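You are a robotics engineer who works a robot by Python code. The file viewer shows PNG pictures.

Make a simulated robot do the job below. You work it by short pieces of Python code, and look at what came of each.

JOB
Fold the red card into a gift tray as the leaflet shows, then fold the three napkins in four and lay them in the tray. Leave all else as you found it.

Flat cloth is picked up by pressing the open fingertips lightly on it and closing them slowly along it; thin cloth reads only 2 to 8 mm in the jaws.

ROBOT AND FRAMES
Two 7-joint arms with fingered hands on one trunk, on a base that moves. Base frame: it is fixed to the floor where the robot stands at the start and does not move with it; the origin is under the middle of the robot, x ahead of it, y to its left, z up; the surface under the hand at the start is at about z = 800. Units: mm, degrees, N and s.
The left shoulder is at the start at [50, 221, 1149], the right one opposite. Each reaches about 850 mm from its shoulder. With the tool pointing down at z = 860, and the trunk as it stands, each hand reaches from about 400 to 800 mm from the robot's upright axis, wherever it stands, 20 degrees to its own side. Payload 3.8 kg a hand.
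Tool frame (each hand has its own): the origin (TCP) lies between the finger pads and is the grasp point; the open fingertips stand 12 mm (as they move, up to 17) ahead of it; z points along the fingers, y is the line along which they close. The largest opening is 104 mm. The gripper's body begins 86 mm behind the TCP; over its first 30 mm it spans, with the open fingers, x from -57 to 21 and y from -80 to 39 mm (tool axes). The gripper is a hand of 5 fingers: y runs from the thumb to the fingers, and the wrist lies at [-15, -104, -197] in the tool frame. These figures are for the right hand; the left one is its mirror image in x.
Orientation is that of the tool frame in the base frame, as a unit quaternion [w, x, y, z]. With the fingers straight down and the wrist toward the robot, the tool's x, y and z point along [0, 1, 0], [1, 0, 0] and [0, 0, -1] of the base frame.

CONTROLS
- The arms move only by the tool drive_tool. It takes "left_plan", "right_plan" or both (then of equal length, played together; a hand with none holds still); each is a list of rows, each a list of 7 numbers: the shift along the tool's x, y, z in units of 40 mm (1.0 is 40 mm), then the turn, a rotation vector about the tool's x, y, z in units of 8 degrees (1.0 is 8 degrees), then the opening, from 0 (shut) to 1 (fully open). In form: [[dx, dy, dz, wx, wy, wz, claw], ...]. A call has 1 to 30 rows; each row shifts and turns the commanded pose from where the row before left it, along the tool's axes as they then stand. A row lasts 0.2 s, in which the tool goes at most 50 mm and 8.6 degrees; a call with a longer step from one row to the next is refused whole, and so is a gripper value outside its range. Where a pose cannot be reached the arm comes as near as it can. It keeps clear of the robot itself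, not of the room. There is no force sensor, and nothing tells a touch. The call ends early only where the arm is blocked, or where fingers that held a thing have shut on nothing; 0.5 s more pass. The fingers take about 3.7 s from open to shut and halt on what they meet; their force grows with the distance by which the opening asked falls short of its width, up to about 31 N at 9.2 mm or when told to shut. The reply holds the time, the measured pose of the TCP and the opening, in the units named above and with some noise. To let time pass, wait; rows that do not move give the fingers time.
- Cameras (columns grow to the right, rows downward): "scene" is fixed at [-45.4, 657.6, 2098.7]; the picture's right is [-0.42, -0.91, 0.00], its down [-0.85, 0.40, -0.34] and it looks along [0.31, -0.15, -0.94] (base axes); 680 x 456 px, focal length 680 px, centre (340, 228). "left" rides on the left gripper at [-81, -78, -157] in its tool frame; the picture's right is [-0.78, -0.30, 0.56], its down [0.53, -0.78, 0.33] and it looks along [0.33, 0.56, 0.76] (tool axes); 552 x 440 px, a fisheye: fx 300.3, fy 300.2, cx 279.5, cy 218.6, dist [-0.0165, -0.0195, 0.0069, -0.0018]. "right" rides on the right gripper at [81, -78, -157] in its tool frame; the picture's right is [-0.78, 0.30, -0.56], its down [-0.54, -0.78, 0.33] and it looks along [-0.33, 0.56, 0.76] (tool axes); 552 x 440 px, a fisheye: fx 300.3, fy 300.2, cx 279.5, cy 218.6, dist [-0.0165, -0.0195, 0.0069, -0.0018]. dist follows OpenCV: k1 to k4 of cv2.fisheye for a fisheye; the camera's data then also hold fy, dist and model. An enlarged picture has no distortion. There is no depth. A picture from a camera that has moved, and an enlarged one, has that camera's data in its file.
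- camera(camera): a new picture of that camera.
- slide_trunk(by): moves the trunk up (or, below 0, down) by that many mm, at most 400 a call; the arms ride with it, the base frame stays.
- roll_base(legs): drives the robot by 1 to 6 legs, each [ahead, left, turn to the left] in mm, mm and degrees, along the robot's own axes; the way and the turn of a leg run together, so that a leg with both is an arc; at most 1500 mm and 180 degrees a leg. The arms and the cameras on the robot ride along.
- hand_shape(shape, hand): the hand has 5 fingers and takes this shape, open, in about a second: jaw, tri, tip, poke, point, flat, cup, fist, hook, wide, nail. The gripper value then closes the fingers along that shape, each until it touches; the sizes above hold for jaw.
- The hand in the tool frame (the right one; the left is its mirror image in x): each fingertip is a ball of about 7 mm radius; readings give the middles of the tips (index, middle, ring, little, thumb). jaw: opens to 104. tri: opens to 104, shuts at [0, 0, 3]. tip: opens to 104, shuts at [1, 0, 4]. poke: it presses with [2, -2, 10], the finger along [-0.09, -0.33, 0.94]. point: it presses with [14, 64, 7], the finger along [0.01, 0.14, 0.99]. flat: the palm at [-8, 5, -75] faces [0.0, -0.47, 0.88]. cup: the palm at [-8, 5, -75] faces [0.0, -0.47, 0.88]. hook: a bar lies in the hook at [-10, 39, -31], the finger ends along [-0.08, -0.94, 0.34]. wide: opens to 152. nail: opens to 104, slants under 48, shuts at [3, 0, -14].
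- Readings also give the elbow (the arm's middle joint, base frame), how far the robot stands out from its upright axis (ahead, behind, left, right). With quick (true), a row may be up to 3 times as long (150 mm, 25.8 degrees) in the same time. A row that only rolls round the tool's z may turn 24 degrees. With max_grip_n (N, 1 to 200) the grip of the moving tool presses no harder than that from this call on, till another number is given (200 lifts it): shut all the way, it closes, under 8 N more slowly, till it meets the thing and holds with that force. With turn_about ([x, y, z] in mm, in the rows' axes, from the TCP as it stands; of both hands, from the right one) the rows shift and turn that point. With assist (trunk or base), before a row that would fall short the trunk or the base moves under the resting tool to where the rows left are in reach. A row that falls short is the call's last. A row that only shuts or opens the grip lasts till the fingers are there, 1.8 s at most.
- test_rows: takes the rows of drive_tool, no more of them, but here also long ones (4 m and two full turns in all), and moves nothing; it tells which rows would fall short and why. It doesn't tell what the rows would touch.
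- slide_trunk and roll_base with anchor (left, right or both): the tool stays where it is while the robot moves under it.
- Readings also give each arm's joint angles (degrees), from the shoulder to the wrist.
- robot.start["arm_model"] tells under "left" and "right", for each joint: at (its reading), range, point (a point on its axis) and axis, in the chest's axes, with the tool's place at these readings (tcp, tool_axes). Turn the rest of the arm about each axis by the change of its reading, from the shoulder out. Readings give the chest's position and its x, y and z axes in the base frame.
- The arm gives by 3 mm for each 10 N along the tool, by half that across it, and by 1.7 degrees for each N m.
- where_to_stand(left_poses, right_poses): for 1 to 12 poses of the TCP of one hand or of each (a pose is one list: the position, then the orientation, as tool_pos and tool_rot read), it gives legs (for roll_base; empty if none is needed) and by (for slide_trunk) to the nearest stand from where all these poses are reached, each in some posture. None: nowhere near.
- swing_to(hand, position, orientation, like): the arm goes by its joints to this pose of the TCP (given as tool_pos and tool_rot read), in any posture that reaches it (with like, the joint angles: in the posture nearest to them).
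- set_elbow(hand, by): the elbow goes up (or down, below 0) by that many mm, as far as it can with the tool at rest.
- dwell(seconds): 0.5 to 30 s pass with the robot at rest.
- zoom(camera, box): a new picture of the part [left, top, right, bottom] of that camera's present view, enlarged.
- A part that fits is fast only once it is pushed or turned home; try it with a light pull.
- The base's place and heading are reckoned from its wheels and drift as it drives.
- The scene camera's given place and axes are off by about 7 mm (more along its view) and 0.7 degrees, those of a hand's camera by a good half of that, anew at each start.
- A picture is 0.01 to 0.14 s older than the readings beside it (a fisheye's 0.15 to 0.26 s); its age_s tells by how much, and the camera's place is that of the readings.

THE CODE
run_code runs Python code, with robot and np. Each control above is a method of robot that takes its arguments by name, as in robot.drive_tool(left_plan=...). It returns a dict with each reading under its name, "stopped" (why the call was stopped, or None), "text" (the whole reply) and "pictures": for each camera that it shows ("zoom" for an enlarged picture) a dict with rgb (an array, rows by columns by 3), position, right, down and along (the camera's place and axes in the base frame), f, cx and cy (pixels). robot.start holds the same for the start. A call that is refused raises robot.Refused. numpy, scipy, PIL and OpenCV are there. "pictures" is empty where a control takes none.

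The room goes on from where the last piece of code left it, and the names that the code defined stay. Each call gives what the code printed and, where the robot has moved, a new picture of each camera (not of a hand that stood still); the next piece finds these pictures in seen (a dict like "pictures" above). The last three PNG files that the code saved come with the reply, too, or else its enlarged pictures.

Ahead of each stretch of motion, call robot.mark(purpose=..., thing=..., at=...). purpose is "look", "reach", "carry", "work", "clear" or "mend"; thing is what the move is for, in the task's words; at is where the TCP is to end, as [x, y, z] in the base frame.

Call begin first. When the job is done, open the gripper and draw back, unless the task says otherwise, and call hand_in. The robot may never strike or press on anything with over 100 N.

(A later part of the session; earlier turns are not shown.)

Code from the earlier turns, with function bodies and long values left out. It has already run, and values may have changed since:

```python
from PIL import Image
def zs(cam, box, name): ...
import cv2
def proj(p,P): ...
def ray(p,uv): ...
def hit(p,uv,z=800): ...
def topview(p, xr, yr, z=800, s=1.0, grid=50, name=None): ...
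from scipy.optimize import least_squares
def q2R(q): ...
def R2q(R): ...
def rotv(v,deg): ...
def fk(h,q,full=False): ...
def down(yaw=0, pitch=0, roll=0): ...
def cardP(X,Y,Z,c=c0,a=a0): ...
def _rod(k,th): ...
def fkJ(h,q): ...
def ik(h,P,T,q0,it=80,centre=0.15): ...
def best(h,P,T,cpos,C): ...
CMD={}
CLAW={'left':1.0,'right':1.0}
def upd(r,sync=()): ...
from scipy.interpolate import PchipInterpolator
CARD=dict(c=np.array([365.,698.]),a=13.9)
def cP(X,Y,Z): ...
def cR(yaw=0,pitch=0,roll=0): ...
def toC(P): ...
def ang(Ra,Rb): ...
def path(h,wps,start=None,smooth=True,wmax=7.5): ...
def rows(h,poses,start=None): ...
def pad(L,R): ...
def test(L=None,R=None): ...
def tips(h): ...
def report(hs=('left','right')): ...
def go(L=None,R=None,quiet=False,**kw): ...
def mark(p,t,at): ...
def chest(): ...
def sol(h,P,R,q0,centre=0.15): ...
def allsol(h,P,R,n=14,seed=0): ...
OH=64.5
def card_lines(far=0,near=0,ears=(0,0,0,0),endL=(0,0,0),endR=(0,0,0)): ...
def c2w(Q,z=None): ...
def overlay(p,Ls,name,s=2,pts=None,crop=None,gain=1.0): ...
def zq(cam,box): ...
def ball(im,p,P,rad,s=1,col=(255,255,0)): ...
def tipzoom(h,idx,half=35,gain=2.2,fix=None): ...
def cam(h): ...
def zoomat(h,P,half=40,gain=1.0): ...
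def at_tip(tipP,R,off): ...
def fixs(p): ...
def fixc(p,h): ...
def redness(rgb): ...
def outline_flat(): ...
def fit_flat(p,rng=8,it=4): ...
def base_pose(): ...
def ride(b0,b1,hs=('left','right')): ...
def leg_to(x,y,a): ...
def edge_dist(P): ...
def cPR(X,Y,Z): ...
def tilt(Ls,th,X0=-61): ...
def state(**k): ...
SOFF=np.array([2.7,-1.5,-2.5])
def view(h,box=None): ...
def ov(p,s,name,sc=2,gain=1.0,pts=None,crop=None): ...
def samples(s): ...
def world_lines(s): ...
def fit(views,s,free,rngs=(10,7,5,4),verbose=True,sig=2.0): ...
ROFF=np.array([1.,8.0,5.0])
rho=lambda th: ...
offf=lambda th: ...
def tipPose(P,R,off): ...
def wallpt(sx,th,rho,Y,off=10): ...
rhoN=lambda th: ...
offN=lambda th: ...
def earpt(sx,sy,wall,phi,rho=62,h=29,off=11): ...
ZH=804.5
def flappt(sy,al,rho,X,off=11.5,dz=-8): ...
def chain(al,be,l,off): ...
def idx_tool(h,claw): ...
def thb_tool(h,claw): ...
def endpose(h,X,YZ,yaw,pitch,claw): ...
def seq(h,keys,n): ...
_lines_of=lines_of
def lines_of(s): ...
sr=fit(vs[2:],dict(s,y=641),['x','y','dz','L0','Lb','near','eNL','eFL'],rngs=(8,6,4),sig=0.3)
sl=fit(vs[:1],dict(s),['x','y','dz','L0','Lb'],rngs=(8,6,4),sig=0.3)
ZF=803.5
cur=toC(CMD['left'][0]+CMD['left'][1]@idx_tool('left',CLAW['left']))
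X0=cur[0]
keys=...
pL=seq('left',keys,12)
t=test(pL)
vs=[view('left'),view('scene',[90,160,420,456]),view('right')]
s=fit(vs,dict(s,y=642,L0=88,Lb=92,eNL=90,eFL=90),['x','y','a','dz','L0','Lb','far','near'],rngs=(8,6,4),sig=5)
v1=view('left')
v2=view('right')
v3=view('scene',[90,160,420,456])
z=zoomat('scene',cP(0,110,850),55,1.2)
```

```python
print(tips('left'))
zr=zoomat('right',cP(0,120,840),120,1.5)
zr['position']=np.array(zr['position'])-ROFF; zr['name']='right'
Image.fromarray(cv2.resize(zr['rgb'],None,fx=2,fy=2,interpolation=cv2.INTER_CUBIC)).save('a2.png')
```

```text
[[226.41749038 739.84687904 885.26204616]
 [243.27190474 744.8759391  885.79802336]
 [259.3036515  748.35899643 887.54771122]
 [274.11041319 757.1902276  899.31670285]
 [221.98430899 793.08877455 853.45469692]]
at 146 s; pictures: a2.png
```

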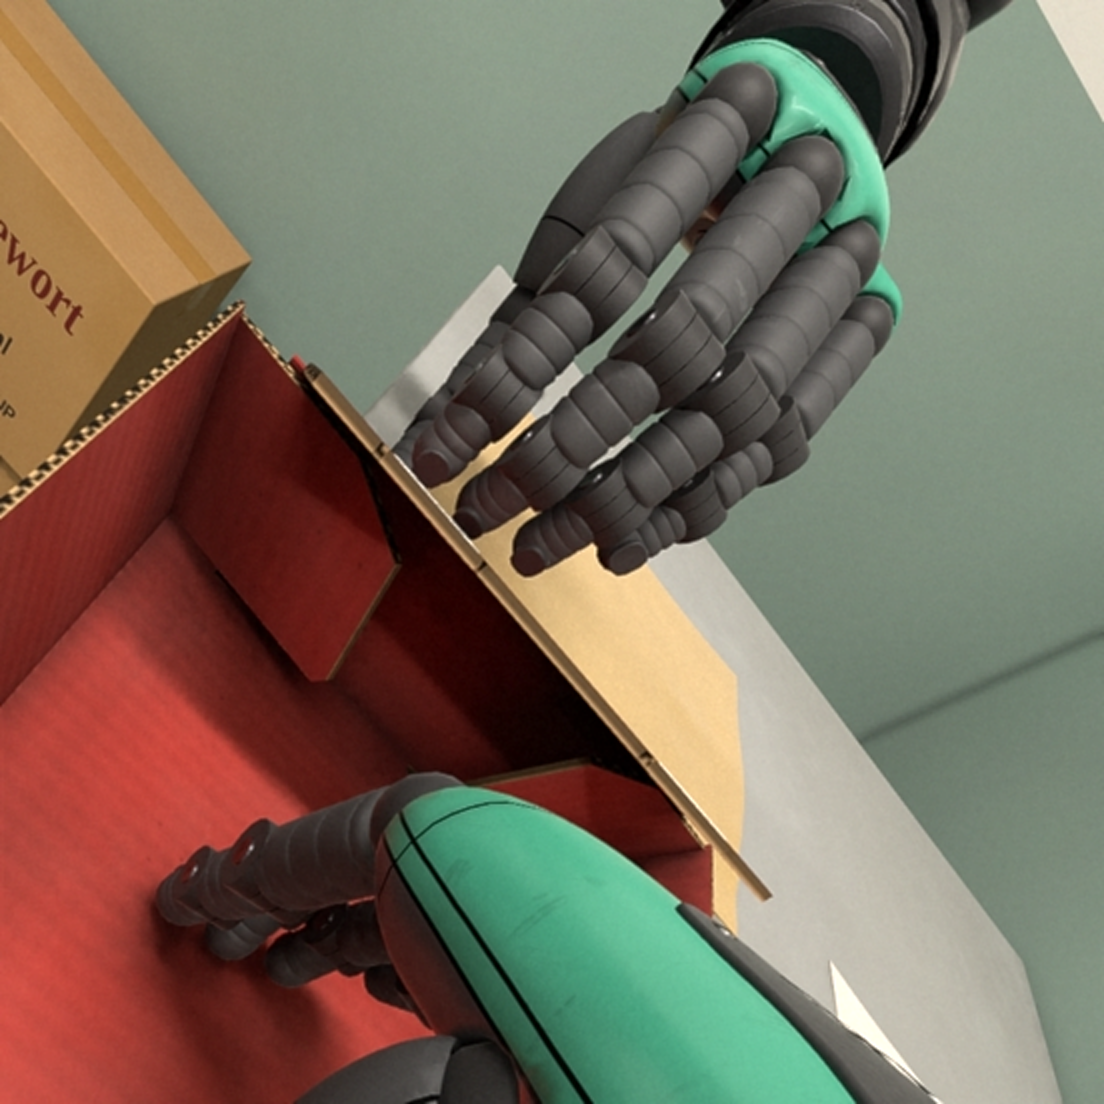

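```python
s2=dict(s); s2.update(x=294,y=644.5,a=11,L0=90,Lb=70,far=70,near=80,eNL=100,eFL=90)
try:
    s2['L1']=35; s2['L2']=35
    ov(zr,s2,'a2.png',sc=2)
except Exception as e: print(e)
print(ZH,ZF,OH)
```

```text
804.5 803.5 64.5
at 146 s; pictures: a2.png
```

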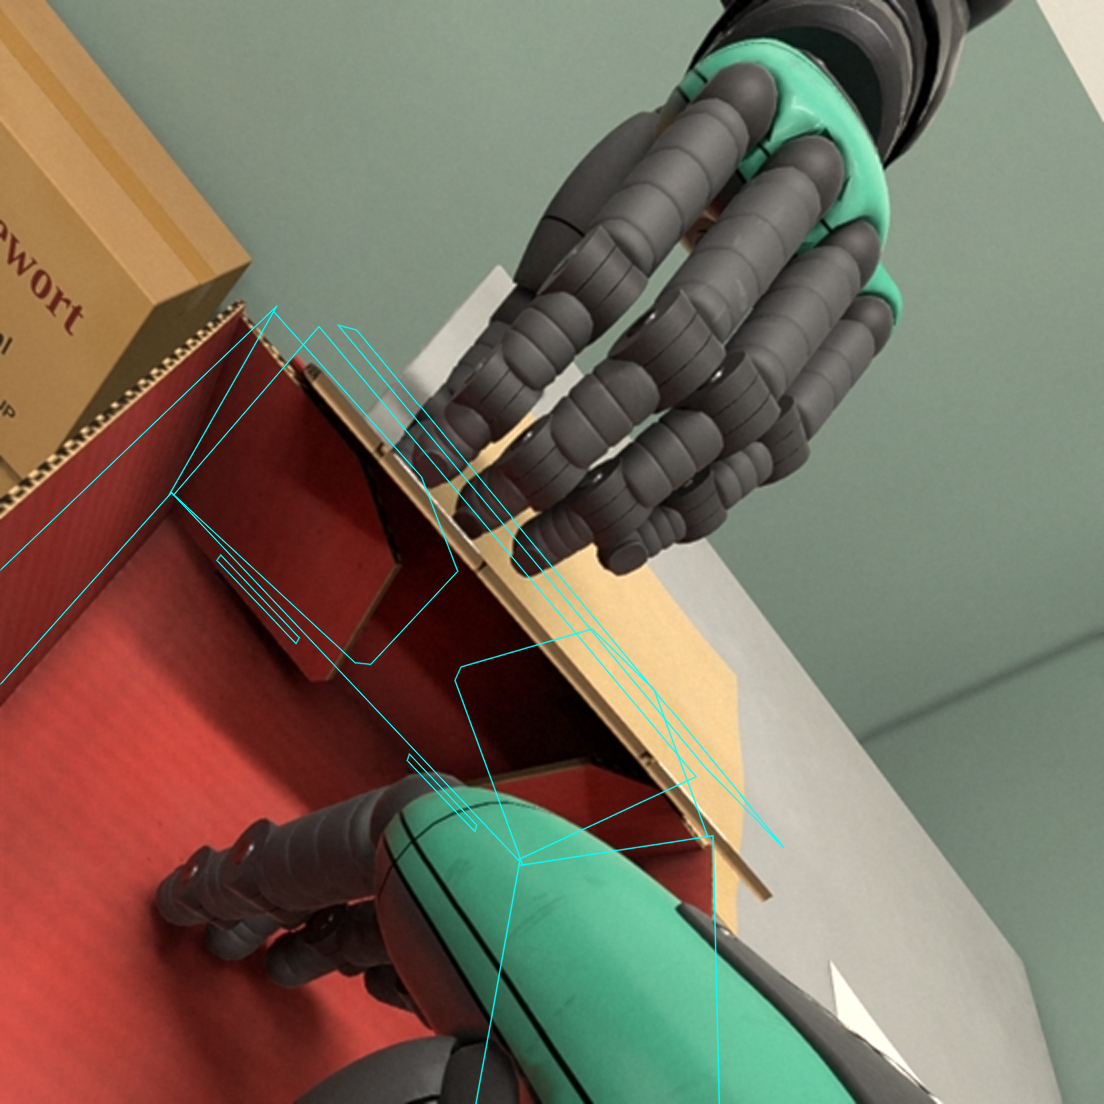

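```python
W=world_lines(s2)
for k,w in enumerate(W): print(k,toC(w).tolist())
```

```text
0 [[90.5, 148.3, 803.4], [90.5, -148.3, 803.4], [-90.5, -148.3, 803.4], [-90.5, 148.3, 803.4], [90.5, 148.3, 803.4]]
1 [[66.0, 140.0, 803.4], [66.0, 144.0, 803.4], [28.5, 144.0, 803.4], [28.5, 140.0, 803.4], [66.0, 140.0, 803.4]]
2 [[66.0, -140.0, 803.4], [66.0, -144.0, 803.4], [28.5, -144.0, 803.4], [28.5, -140.0, 803.4], [66.0, -140.0, 803.4]]
3 [[-66.0, 140.0, 803.4], [-66.0, 144.0, 803.4], [-28.5, 144.0, 803.4], [-28.5, 140.0, 803.4], [-66.0, 140.0, 803.4]]
4 [[-66.0, -140.0, 803.4], [-66.0, -144.0, 803.4], [-28.5, -144.0, 803.4], [-28.5, -140.0, 803.4], [-66.0, -140.0, 803.4]]
5 [[90.5, 146.0, 803.4], [111.5, 146.0, 861.2], [111.5, -146.0, 861.2], [90.5, -146.0, 803.4]]
6 [[111.0, 146.0, 859.8], [53.9, 146.0, 875.3], [26.4, 146.0, 872.8], [13.1, 146.0, 836.4], [15.8, 146.0, 832.0], [90.9, 146.0, 804.6]]
7 [[111.0, -146.0, 859.8], [115.0, -204.7, 853.0], [113.3, -229.6, 841.2], [100.1, -229.6, 804.7], [98.6, -225.6, 801.8], [90.9, -146.0, 804.6]]
8 [[-90.5, 146.0, 803.4], [-101.2, 146.0, 864.0], [-101.2, -146.0, 864.0], [-90.5, -146.0, 803.4]]
9 [[-100.9, 146.0, 862.5], [-42.8, 135.8, 867.6], [-16.6, 131.4, 860.4], [-9.8, 131.4, 822.2], [-13.1, 132.1, 818.4], [-90.7, 146.0, 804.7]]
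10 [[-100.9, -146.0, 862.5], [-102.1, -205.0, 857.2], [-100.9, -229.9, 845.5], [-94.2, -229.9, 807.3], [-93.5, -226.0, 804.2], [-90.7, -146.0, 804.7]]
11 [[89.5, 148.3, 803.4], [89.5, 148.3, 867.9], [-89.5, 148.3, 867.9], [-89.5, 148.3, 803.4]]
12 [[86.0, 144.9, 872.8], [82.8, 88.2, 893.4], [63.0, 88.2, 893.4], [62.0, 85.4, 894.5], [31.0, 85.4, 894.5], [30.0, 88.2, 893.4], [-30.0, 88.2, 893.4], [-31.0, 85.4, 894.5], [-62.0, 85.4, 894.5], [-63.0, 88.2, 893.4], [-82.8, 88.2, 893.4], [-86.0, 144.9, 872.8], [86.0, 144.9, 872.8]]
13 [[89.5, -148.3, 803.4], [89.5, -212.8, 803.4], [-89.5, -212.8, 803.4], [-89.5, -148.3, 803.4]]
14 [[86.0, -218.8, 803.4], [82.8, -279.1, 803.4], [63.0, -279.1, 803.4], [62.0, -282.1, 803.4], [31.0, -282.1, 803.4], [30.0, -279.1, 803.4], [-30.0, -279.1, 803.4], [-31.0, -282.1, 803.4], [-62.0, -282.1, 803.4], [-63.0, -279.1, 803.4], [-82.8, -279.1, 803.4], [-86.0, -218.8, 803.4], [86.0, -218.8, 803.4]]
at 146 s; pictures: none, as the robot has not moved
```

```python
zs=zoomat('scene',cP(0,110,850),55,1.2); zs['position']=np.array(zs['position'])+SOFF; zs['name']='scene'
obs=[(zr,(8,0),(172,517),2),(zr,(8,1),(241,308),2),(zr,(9,2),(398,562),2),(zr,(9,3),(328,680),2),(zr,(9,4),(310,682),2),(zr,(9,1),(362,458),2),
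 (zr,(6,2),(588,762),2),(zr,(5,1),(710,848),2),(zr,(12,10),(308,368),2),(zr,(12,1),(770,897),2),
 (zs,(5,1),(149,64),1),(zs,(8,1),(411,458),1),(zs,(12,1),(303,11),1),(zs,(12,10),(502,319),1),(zs,(11,1),(184,91),1),
 (v1,(11,3),(793,625),2),(v1,(11,0),(447,769),2),(v1,(11,2),(703,497),2),(v1,(8,1),(770,482),2)]
free=['x','y','a','far','near','eFL','eNL','L0','Lb']
def rr(x):
    q=dict(s2); q.update(zip(free,x[:len(free)])); W=world_lines(q); o={'right':x[-6:-3],'scene':x[-3:],'left':np.zeros(3)}; r=[]
    for p,(k,i),uv,sc in obs:
        P=W[k][i]+o[p['name']]; ppm=p['f']/np.linalg.norm(P-p['position']); r+=list((proj(p,P[None])[0]-np.array(uv)/sc)/ppm)
    return np.r_[r,x[-6:]/4]
so=least_squares(rr,np.r_[[s2[k] for k in free],np.zeros(6)],loss='soft_l1')
print(dict(zip(free,np.round(so.x,1))),np.round(so.x[-6:],1)); print(np.round(so.fun[:-6].reshape(-1,2),1).tolist())
s3=dict(s2); s3.update(zip(free,so.x))
zr2=dict(zr); zr2['position']=zr['position']-so.x[-6:-3]; ov(zr2,s3,'a2.png',sc=2)
ov(v1,s3,'a1.png',sc=2,pts=tips('left'))
W=world_lines(s3); print(toC(W[6]).tolist()); print(toC(W[9]).tolist()); print(toC(W[12]).tolist())
```

```text
{'x': np.float64(296.4), 'y': np.float64(641.6), 'a': np.float64(10.9), 'far': np.float64(70.4), 'near': np.float64(71.2), 'eFL': np.float64(121.5), 'eNL': np.float64(124.1), 'L0': np.float64(97.7), 'Lb': np.float64(64.7)} [-0.2 -1.3 -1.7  1.2 -4.  -0.9]
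[[-2.6, -3.0], [0.5, -2.4], [0.1, 0.7], [-0.8, 0.3], [0.5, -0.6], [0.1, 0.4], [-0.4, 0.0], [0.2, 0.5], [4.8, 2.0], [-0.4, -0.2], [1.0, -1.0], [-0.4, 7.0], [-0.8, 0.3], [-0.2, 0.2], [0.4, -0.9], [0.2, -0.5], [-4.3, 2.1], [-1.4, -1.7], [0.4, -0.9]]
[[112.7, 142.6, 859.9], [63.6, 111.8, 872.1], [39.5, 98.8, 868.2], [26.5, 98.8, 831.7], [28.7, 100.9, 827.5], [93.0, 142.6, 804.6]]
[[-107.8, 142.9, 860.2], [-60.0, 109.8, 871.2], [-36.6, 95.7, 866.8], [-24.1, 95.7, 830.1], [-26.2, 97.9, 826.0], [-88.9, 142.9, 804.6]]
[[88.0, 132.4, 871.9], [84.7, 74.9, 890.1], [64.9, 74.9, 890.1], [63.9, 72.0, 891.0], [32.9, 72.1, 891.0], [31.9, 75.0, 890.1], [-28.1, 75.0, 890.1], [-29.1, 72.2, 891.0], [-60.1, 72.2, 891.0], [-61.1, 75.1, 890.1], [-80.9, 75.1, 890.1], [-84.0, 132.6, 871.9], [88.0, 132.4, 871.9]]
at 146 s; pictures: a2.png, a1.png
```

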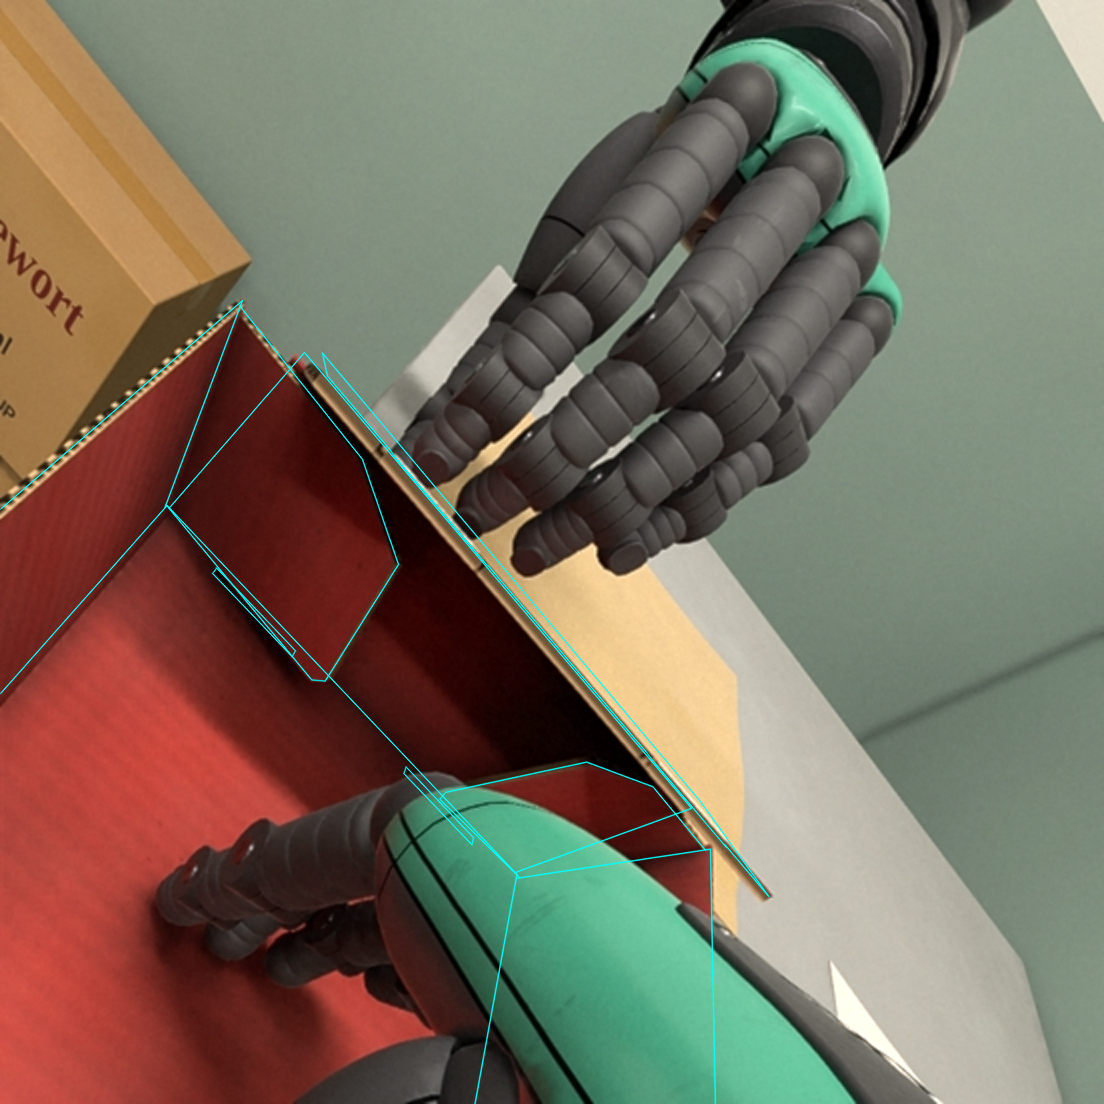

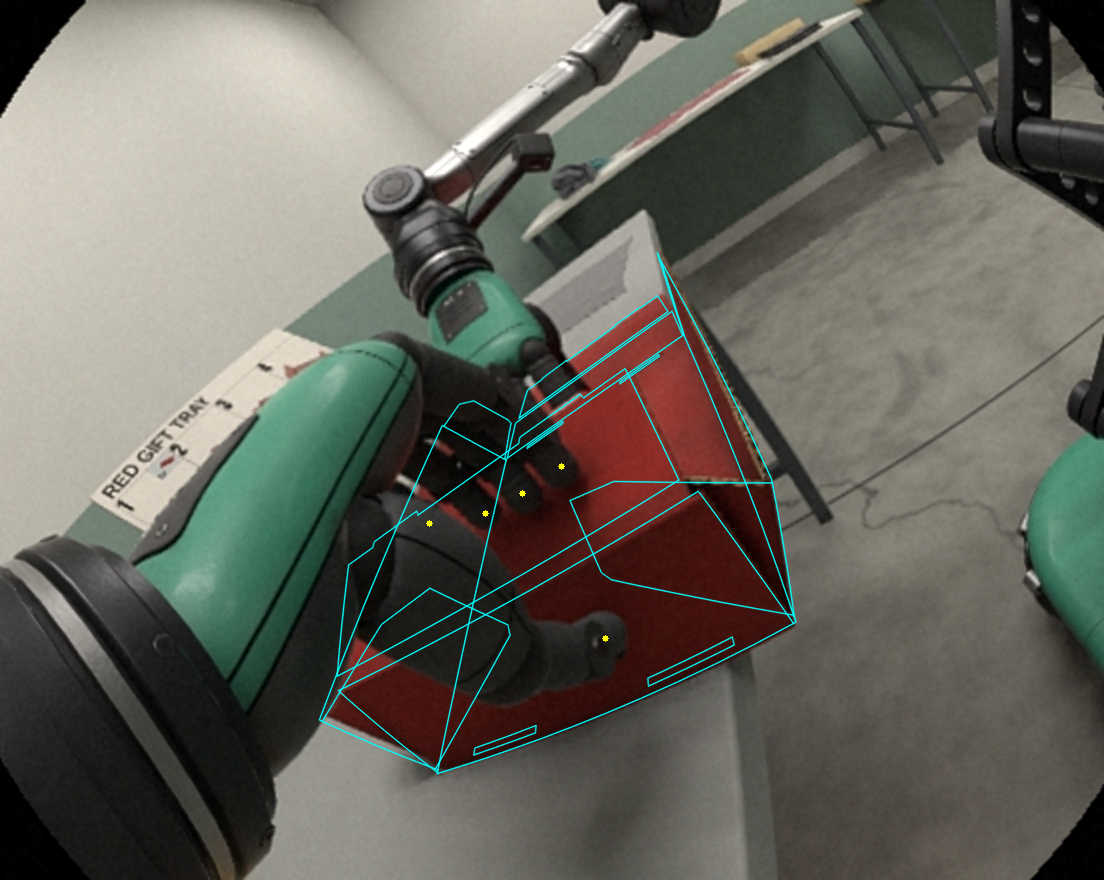

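```python
CARD['c']=np.array([296.4,641.6]); CARD['a']=10.9; s=dict(s3)
T=toC(tips('left')); print(T.tolist())
c0=chain(97.7,64.7,29,8.5); print('model now',c0)
Pc,Rc=CMD['left']; Ic=toC(Pc+Rc@idx_tool('left',0.43)); print('cmd idx',Ic)
d=Ic[1:]-c0; print('offset',d)
keys=[[Ic[0],Ic[1],Ic[2],90,32,0.43],
      [Ic[0],*(chain(92,78,29,8.5)+d),90,31,0.39],
      [Ic[0],*(chain(87,95,29,8.5)+d),90,29,0.35]]
print(np.round(keys,1))
L=seq('left',keys,7)
for p in L: print(toC(p[0]+p[1]@idx_tool('left',p[2])),toC(p[0]+p[1]@thb_tool('left',p[2])))
test(L,None)
```

```text
[[-50.1, 109.7, 885.3], [-32.6, 111.5, 885.8], [-16.2, 111.8, 887.5], [-0.0, 117.7, 899.3], [-44.4, 162.8, 853.5]]
model now [110.40304263 887.76490478]
cmd idx [-46.6 112.5 880.8]
offset [ 2.09695737 -6.96490478]
[[-4.660e+01  1.125e+02  8.808e+02  9.000e+01  3.200e+01  4.000e-01]
 [-4.660e+01  1.168e+02  8.778e+02  9.000e+01  3.100e+01  4.000e-01]
 [-4.660e+01  1.199e+02  8.716e+02  9.000e+01  2.900e+01  4.000e-01]]
[-46.6 113.9 880.2] [-40.5 163.1 850.7]
[-46.6 115.1 879.4] [-40.5 163.5 850.7]
[-46.6 116.3 878.4] [-40.5 163.8 850.6]
[-46.6 117.3 877.2] [-40.5 164.  850.3]
[-46.6 118.3 875.6] [-40.5 164.2 849.7]
[-46.6 119.2 873.7] [-40.5 164.3 848.9]
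[-46.6 119.9 871.6] [-40.5 164.3 847.9]
test 7 rows: every row is in reach
left fingertips at the last pose, as now bent (base frame): [[226.0, 746.0, 875.0], [243.0, 749.0, 875.0], [259.0, 751.0, 878.0], [274.0, 760.0, 890.0], [222.0, 799.0, 847.0]]
at 146 s; pictures: scene, right
```

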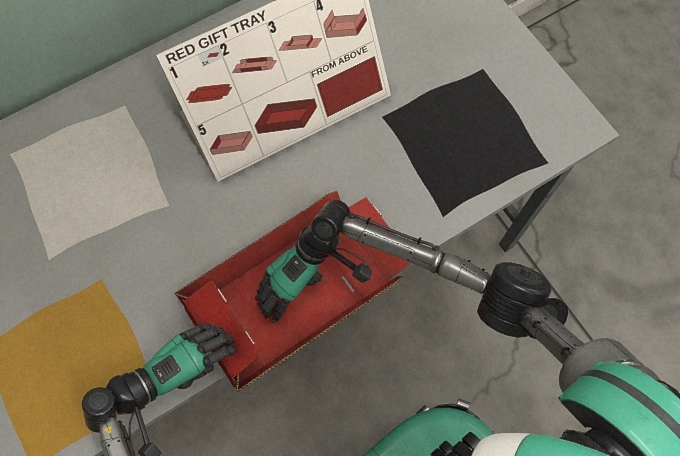

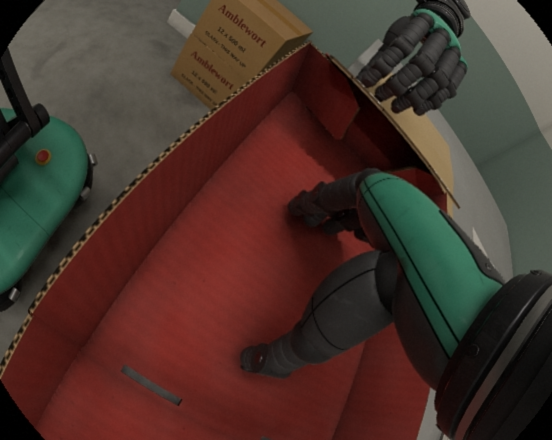

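```python
mark('work','red card: left inner wall over the ears',L[-1][0])
r=go(L,None)
print(toC(tips('left')).tolist())
zr=zoomat('right',cP(0,120,840),120,1.5); zr['position']=np.array(zr['position'])-ROFF; zr['name']='right'
Image.fromarray(cv2.resize(zr['rgb'],None,fx=2,fy=2,interpolation=cv2.INTER_CUBIC)).save('a2.png')
zs=zoomat('scene',cP(0,110,850),62,1.2); zs['position']=np.array(zs['position'])+SOFF; zs['name']='scene'; Image.fromarray(zs['rgb']).save('a3.png')
```

```text
t 147.9
left pos [227.9 772.4 870.2] card [-42.5 141.4 870.2] meas-cmd [-1.4 -1.8  7.7] rot err 0.9 grip 39.2 jaw
   tips(tool) [[-5.6, 25.1, 3.3], [10.9, 28.1, 4.5], [27.2, 26.0, 1.4], [42.7, 28.7, -12.0], [-0.1, -26.2, 2.9]]
   tips(card) [[-48.3, 118.0, 879.7], [-31.9, 114.7, 880.3], [-15.6, 118.0, 882.1], [-0.1, 122.2, 895.1], [-42.4, 162.7, 854.7]]
   q [50.8, 34.2, -48.3, 53.5, -57.8, 81.1, 82.4] elbow [-107.9, 907.0, 1064.1]
[[-48.3, 118.0, 879.7], [-31.9, 114.7, 880.3], [-15.6, 118.0, 882.1], [-0.1, 122.2, 895.1], [-42.4, 162.7, 854.7]]
at 149 s; pictures: scene, left, a2.png, a3.png
```

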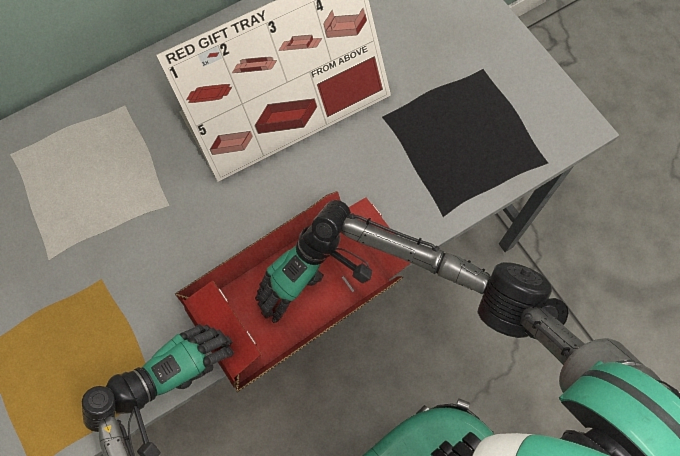

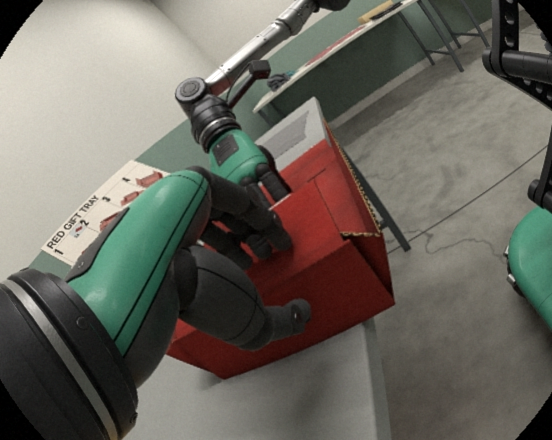

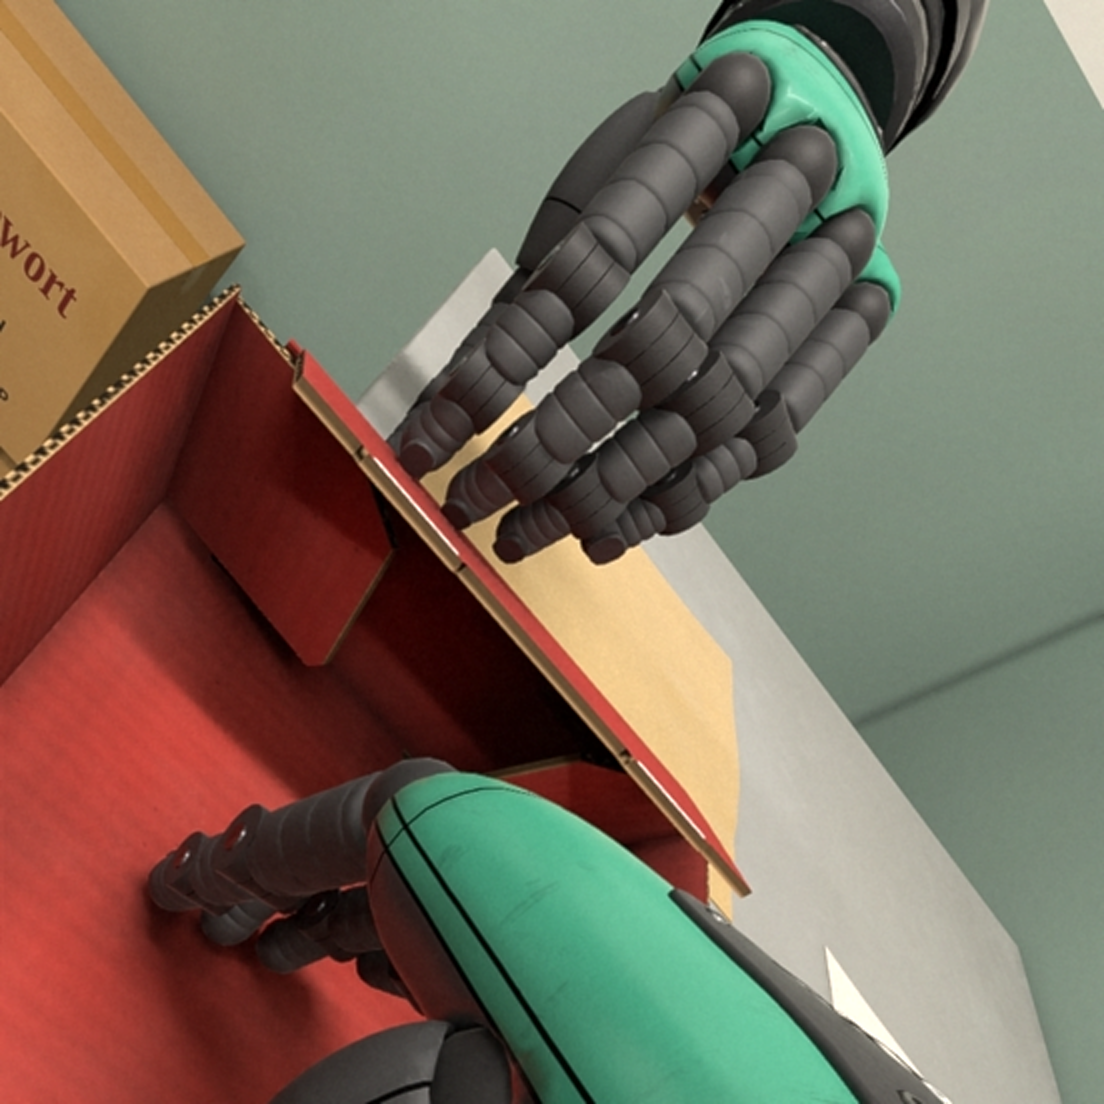

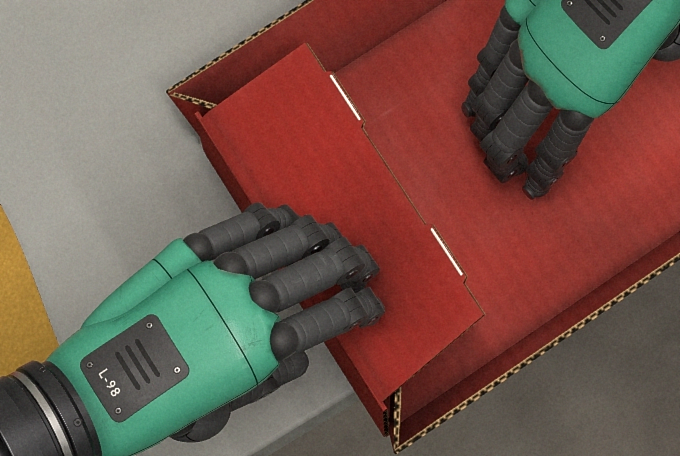

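```python
def pfit(obs,s0,free,sig=4):
    def rr(x):
        q=dict(s0); q.update(zip(free,x[:len(free)])); W=world_lines(q); o={'right':x[-6:-3],'scene':x[-3:],'left':np.zeros(3)}; r=[]
        for p,(k,i),uv,sc in obs:
            P=W[k][i]+o[p['name']]; ppm=p['f']/np.linalg.norm(P-p['position']); r+=list((proj(p,P[None])[0]-np.array(uv)/sc)/ppm)
        return np.r_[r,x[-6:]/sig]
    so=least_squares(rr,np.r_[[s0[k] for k in free],np.zeros(6)],loss='soft_l1')
    print({k:round(float(v),1) for k,v in zip(free,so.x)},np.round(so.x[-6:],1)); print(np.round(so.fun[:-6].reshape(-1,2),1).tolist())
    q=dict(s0); q.update(zip(free,so.x)); q['o']={'right':so.x[-6:-3],'scene':so.x[-3:],'left':np.zeros(3)}; return q
def ovq(p,q,name,**kw):
    p=dict(p); p['position']=p['position']-q['o'][p['name']]; return ov(p,q,name,**kw)
v1=view('left')
obs=[(zr,(8,0),(166,503),2),(zr,(8,1),(236,292),2),(zr,(9,2),(393,548),2),(zr,(9,3),(323,665),2),(zr,(9,4),(305,665),2),
 (zr,(6,2),(580,760),2),(zr,(12,10),(297,382),2),(zr,(12,1),(749,892),2),(zr,(11,2),(291,343),2),
 (zs,(5,1),(168,92),1),(zs,(8,1),(396,452),1),(zs,(12,1),(307,43),1),(zs,(12,10),(484,316),1),(zs,(11,1),(195,113),1),(zs,(11,2),(386,436),1),
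 (v1,(11,3),(395,303),1),(v1,(11,0),(223,379),1),(v1,(8,1),(383,233),1)]
s4=pfit(obs,s3,free)
ovq(zr,s4,'a2.png'); ovq(zs,s4,'a3.png',pts=tips('left')); 
zl=zoomat('left',cP(-60,140,850),110,1.6); zl['name']='left'; Image.fromarray(cv2.resize(zl['rgb'],None,fx=2,fy=2,interpolation=cv2.INTER_CUBIC)).save('a1.png')
W=world_lines(s4); print(toC(W[6]).tolist()); print(toC(W[9]).tolist()); print(toC(W[11]).tolist()); print(toC(W[12]).tolist())
```

```text
{'x': 296.6, 'y': 640.7, 'a': 10.8, 'far': 70.4, 'near': 71.2, 'eFL': 123.9, 'eNL': 123.2, 'L0': 99.2, 'Lb': 65.9} [-0.5  0.6 -3.6 -0.2 -1.9  0. ]
[[-2.5, -2.8], [0.2, -1.0], [0.2, 0.9], [-0.7, 0.5], [0.7, 0.1], [-0.5, 0.0], [2.2, -0.2], [-1.2, 0.5], [1.5, 0.1], [-0.4, -1.1], [0.1, 2.2], [-0.5, 0.7], [-0.4, 0.7], [2.6, -0.3], [0.1, -13.5], [-0.0, -0.8], [-2.0, 1.0], [0.2, -1.0]]
[[110.9, 144.8, 859.9], [63.0, 112.0, 871.6], [39.5, 98.1, 867.6], [26.5, 98.2, 831.0], [28.6, 100.4, 826.9], [91.2, 144.9, 804.6]]
[[-109.6, 145.3, 860.2], [-61.3, 112.8, 871.4], [-37.8, 99.1, 867.0], [-25.3, 99.0, 830.3], [-27.4, 101.2, 826.2], [-90.6, 145.2, 804.6]]
[[89.8, 147.2, 803.4], [89.8, 136.8, 867.1], [-89.2, 137.2, 867.1], [-89.2, 147.5, 803.4]]
[[86.3, 132.8, 871.5], [83.0, 74.5, 887.0], [63.2, 74.5, 887.0], [62.1, 71.6, 887.7], [31.1, 71.7, 887.7], [30.2, 74.6, 887.0], [-29.8, 74.7, 887.0], [-30.9, 71.8, 887.7], [-61.9, 71.9, 887.7], [-62.8, 74.8, 887.0], [-82.6, 74.8, 887.0], [-85.7, 133.1, 871.5], [86.3, 132.8, 871.5]]
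at 149 s; pictures: a2.png, a3.png, a1.png
```

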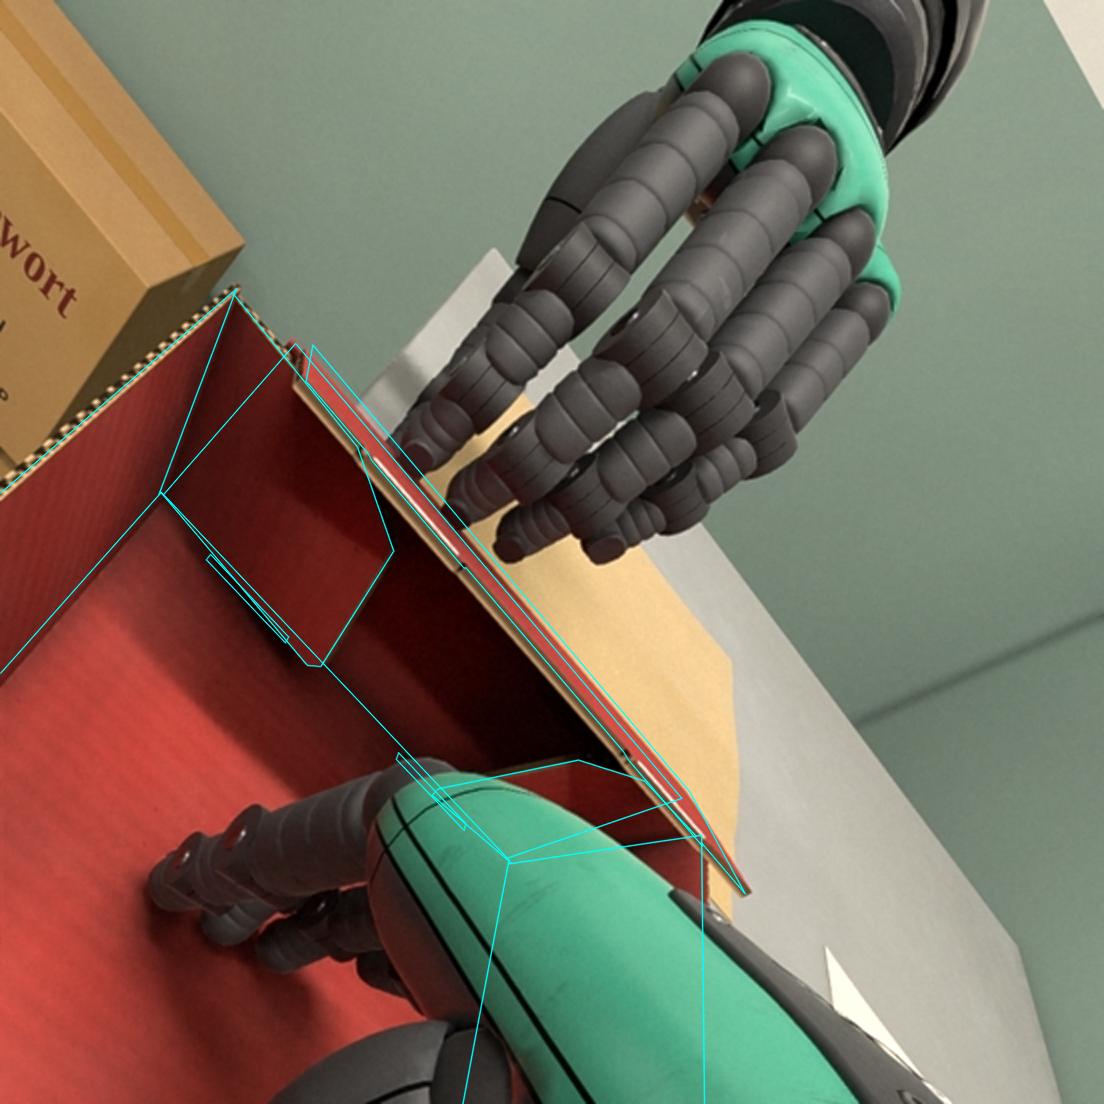

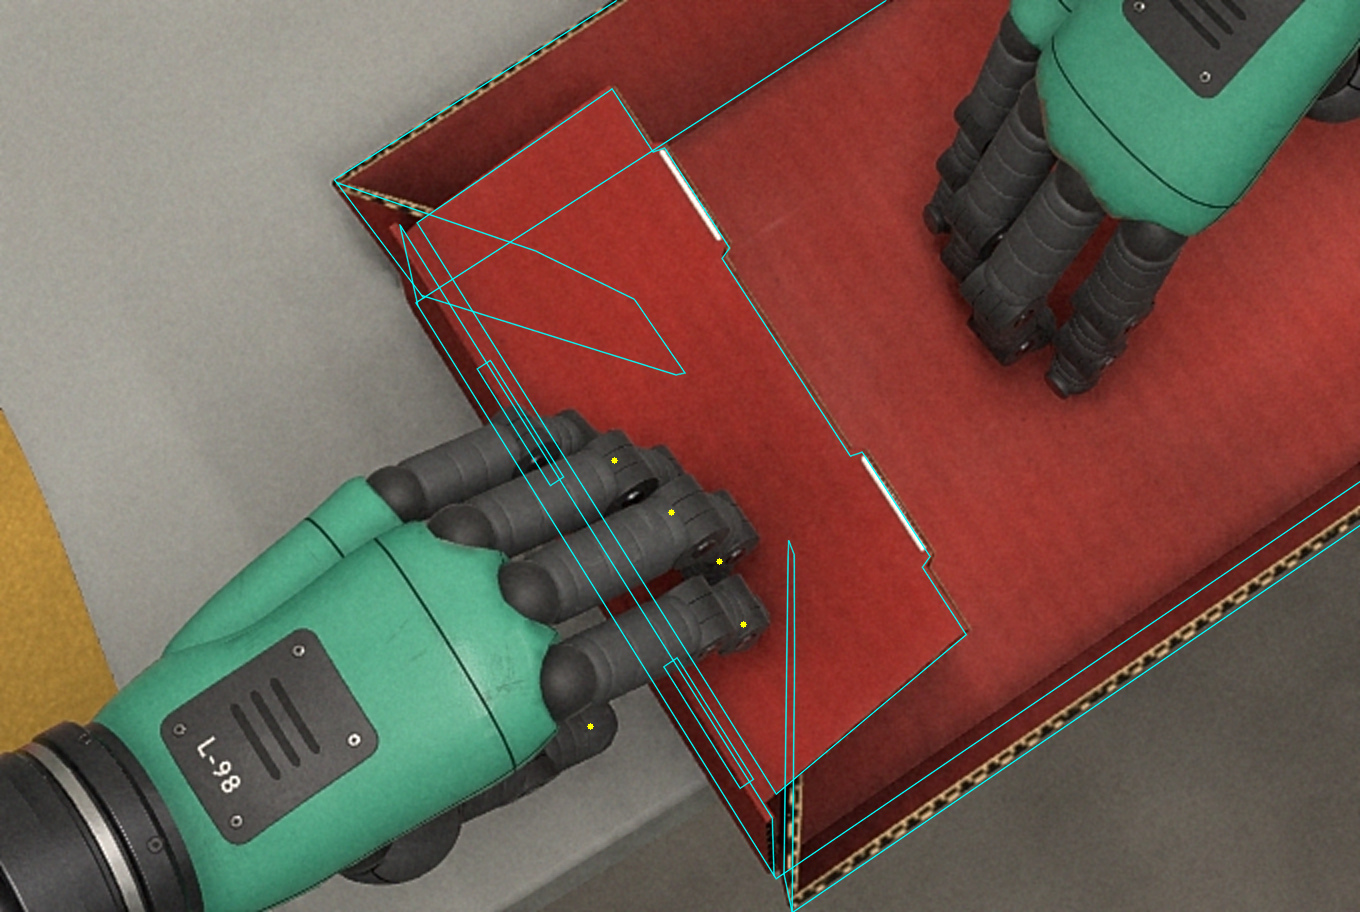

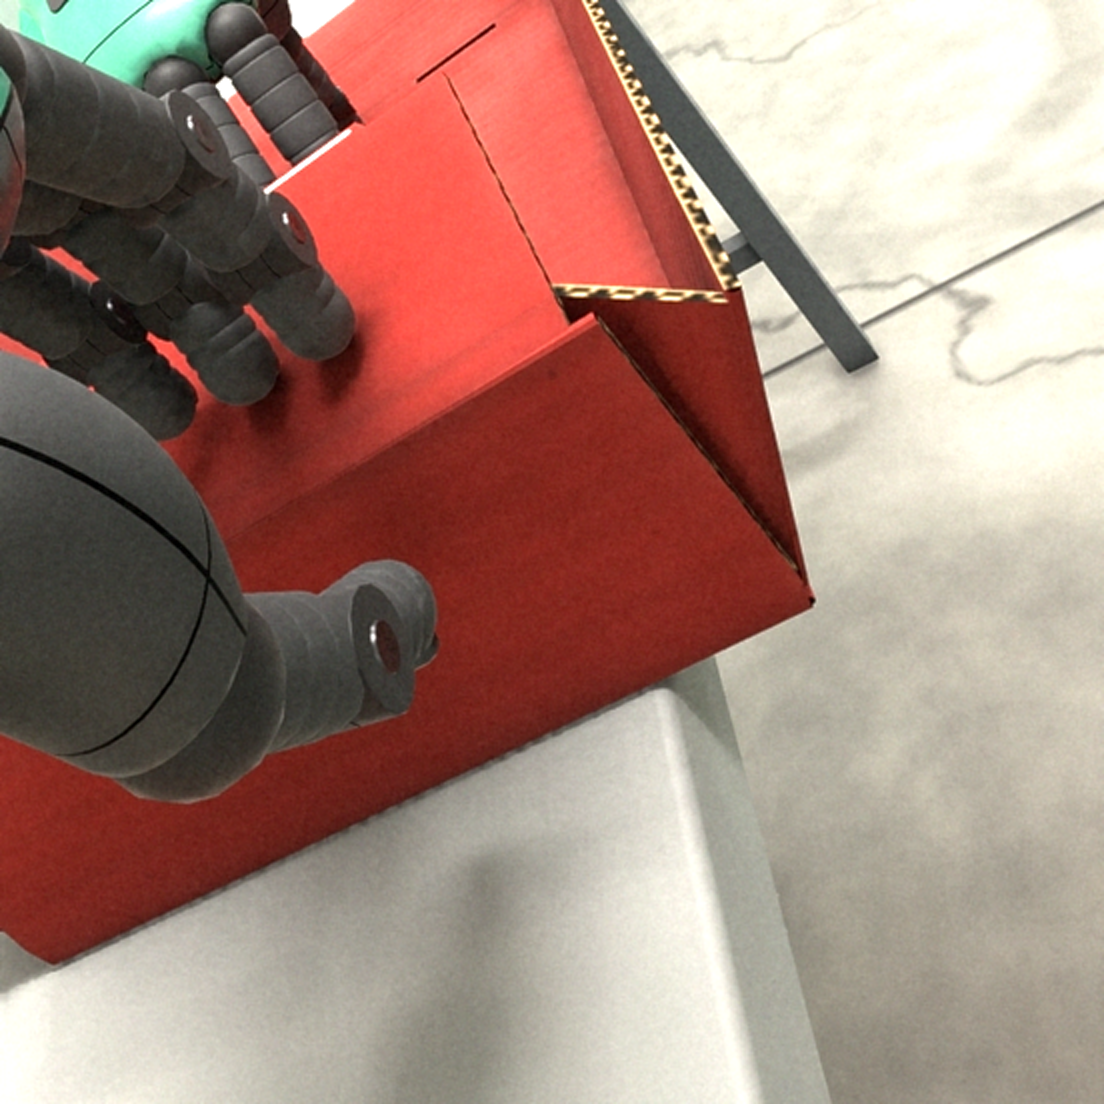

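```python
s=dict(s4); CARD['c']=np.array([296.5,641.0]); CARD['a']=10.8
RO=np.array([0.5,8.6,1.5])
def rpose(X,Y,z,claw,pitch=0,yaw=90):   # right middle fingertip ball at card (X,Y,z)
    R=cR(yaw,pitch); return (at_tip(cP(X,Y,z)+RO,R,np.array([-11,claw*52+7,4.])),R,claw)
report(['right'])
Pc,Rc=CMD['right']; print(toC(Pc-RO), ang(Rc,cR(90,0)))
m0=toC(Pc+Rc@np.array([-11,59,4.])-RO); print(m0)
K=np.array([[*m0,1,0],[m0[0]+3,m0[1],835,0.8,0],[25,32,872,0.45,-3],[40,50,885,0.13,-6]])
V=PchipInterpolator([0,4,11,18],K)(np.arange(1,19))
Rr=[rpose(*v) for v in V]
test(None,Rr+[rpose(40,72,868,0.13,-6),rpose(40,78,840,0.13,-3)])
```

```text
right pos [290.7 604.7 816.2] card [-12.5 -34.6 816.2] meas-cmd [-0.3  1.   5. ] rot err 0.8 grip 96.9 jaw
   tips(tool) [[6.5, 57.4, 3.1], [-10.9, 58.5, 4.4], [-27.8, 59.3, -0.3], [-43.1, 57.5, -18.4], [1.0, -58.5, -0.2]]
   tips(card) [[-26.5, 21.5, 814.7], [-9.4, 25.0, 813.6], [7.2, 27.9, 818.4], [22.5, 27.6, 836.6], [-5.7, -92.7, 814.7]]
   q [52.5, 13.8, -48.0, 55.6, 78.2, -73.0, -72.9] elbow [84.9, 299.9, 1047.2]
[-14.5 -44.  809.7] 7.945458743182929
[-11.7  16.  806.7]
test 20 rows: every row is in reach
right fingertips at the last pose, as now bent (base frame): [[296.0, 774.0, 841.0], [313.0, 778.0, 840.0], [329.0, 782.0, 844.0], [344.0, 783.0, 863.0], [324.0, 660.0, 848.0]]
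at 149 s; pictures: scene
```

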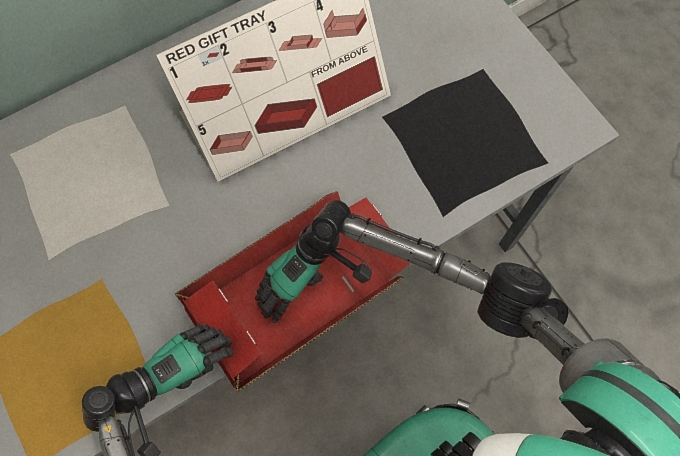

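```python
K=np.array([[*m0,1,0,97.9],[m0[0]+3,m0[1],835,0.8,0,96],[22,32,872,0.45,-3,92],[37,50,885,0.13,-6,90]])
V=PchipInterpolator([0,4,11,18],K)(np.arange(1,19))
Rr=[rpose(*v) for v in V]
mark('reach','red card: free edge of the left inner wall',Rr[-1][0])
r=go(None,Rr)
report(['left'])
zr=zoomat('right',cP(0,110,860),130,1.5); zr['position']=np.array(zr['position'])-ROFF; zr['name']='right'
ovq(zr,s4,'a2.png',pts=tips('right')-RO)
zs=zoomat('scene',cP(0,100,850),62,1.2); zs['position']=np.array(zs['position'])+SOFF; zs['name']='scene'; Image.fromarray(zs['rgb']).save('a3.png')
zl=zoomat('left',cP(0,80,880),90,1.6); zl['name']='left'; Image.fromarray(zl['rgb']).save('a1.png')
```

```text
t 154.4
right pos [315.2 690.3 892.9] card [ 27.6  44.9 892.9] meas-cmd [-0.5 -0.3  1. ] rot err 0.3 grip 12.9 jaw
   tips(tool) [[6.0, 13.8, 3.4], [-10.9, 12.3, 4.0], [-26.7, 15.3, -0.3], [-42.9, 17.6, -11.3], [-0.2, -14.9, 3.2]]
   tips(card) [[21.6, 58.2, 888.0], [38.5, 56.8, 887.6], [54.2, 60.3, 891.6], [70.4, 63.8, 902.3], [27.9, 29.8, 891.3]]
   q [68.2, -2.2, -51.3, 38.6, 69.7, -74.0, -58.4] elbow [103.0, 390.1, 1113.9]
left pos [227.5 774.2 869.3] card [-42.8 143.8 869.3] meas-cmd [-1.8 -0.   6.8] rot err 0.8 grip 38.1 jaw
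   tips(tool) [[-6.7, 24.9, 4.0], [11.5, 26.3, 3.2], [27.2, 26.0, 1.4], [42.7, 28.7, -12.0], [-0.1, -26.2, 2.9]]
   tips(card) [[-49.7, 120.2, 878.1], [-31.5, 119.3, 879.6], [-15.8, 120.4, 881.1], [-0.4, 124.6, 894.2], [-42.7, 165.1, 853.8]]
   q [50.7, 34.3, -48.3, 53.5, -57.8, 81.2, 82.3] elbow [-108.0, 907.9, 1064.0]
at 154 s; pictures: scene, right, a2.png, a3.png, a1.png
```

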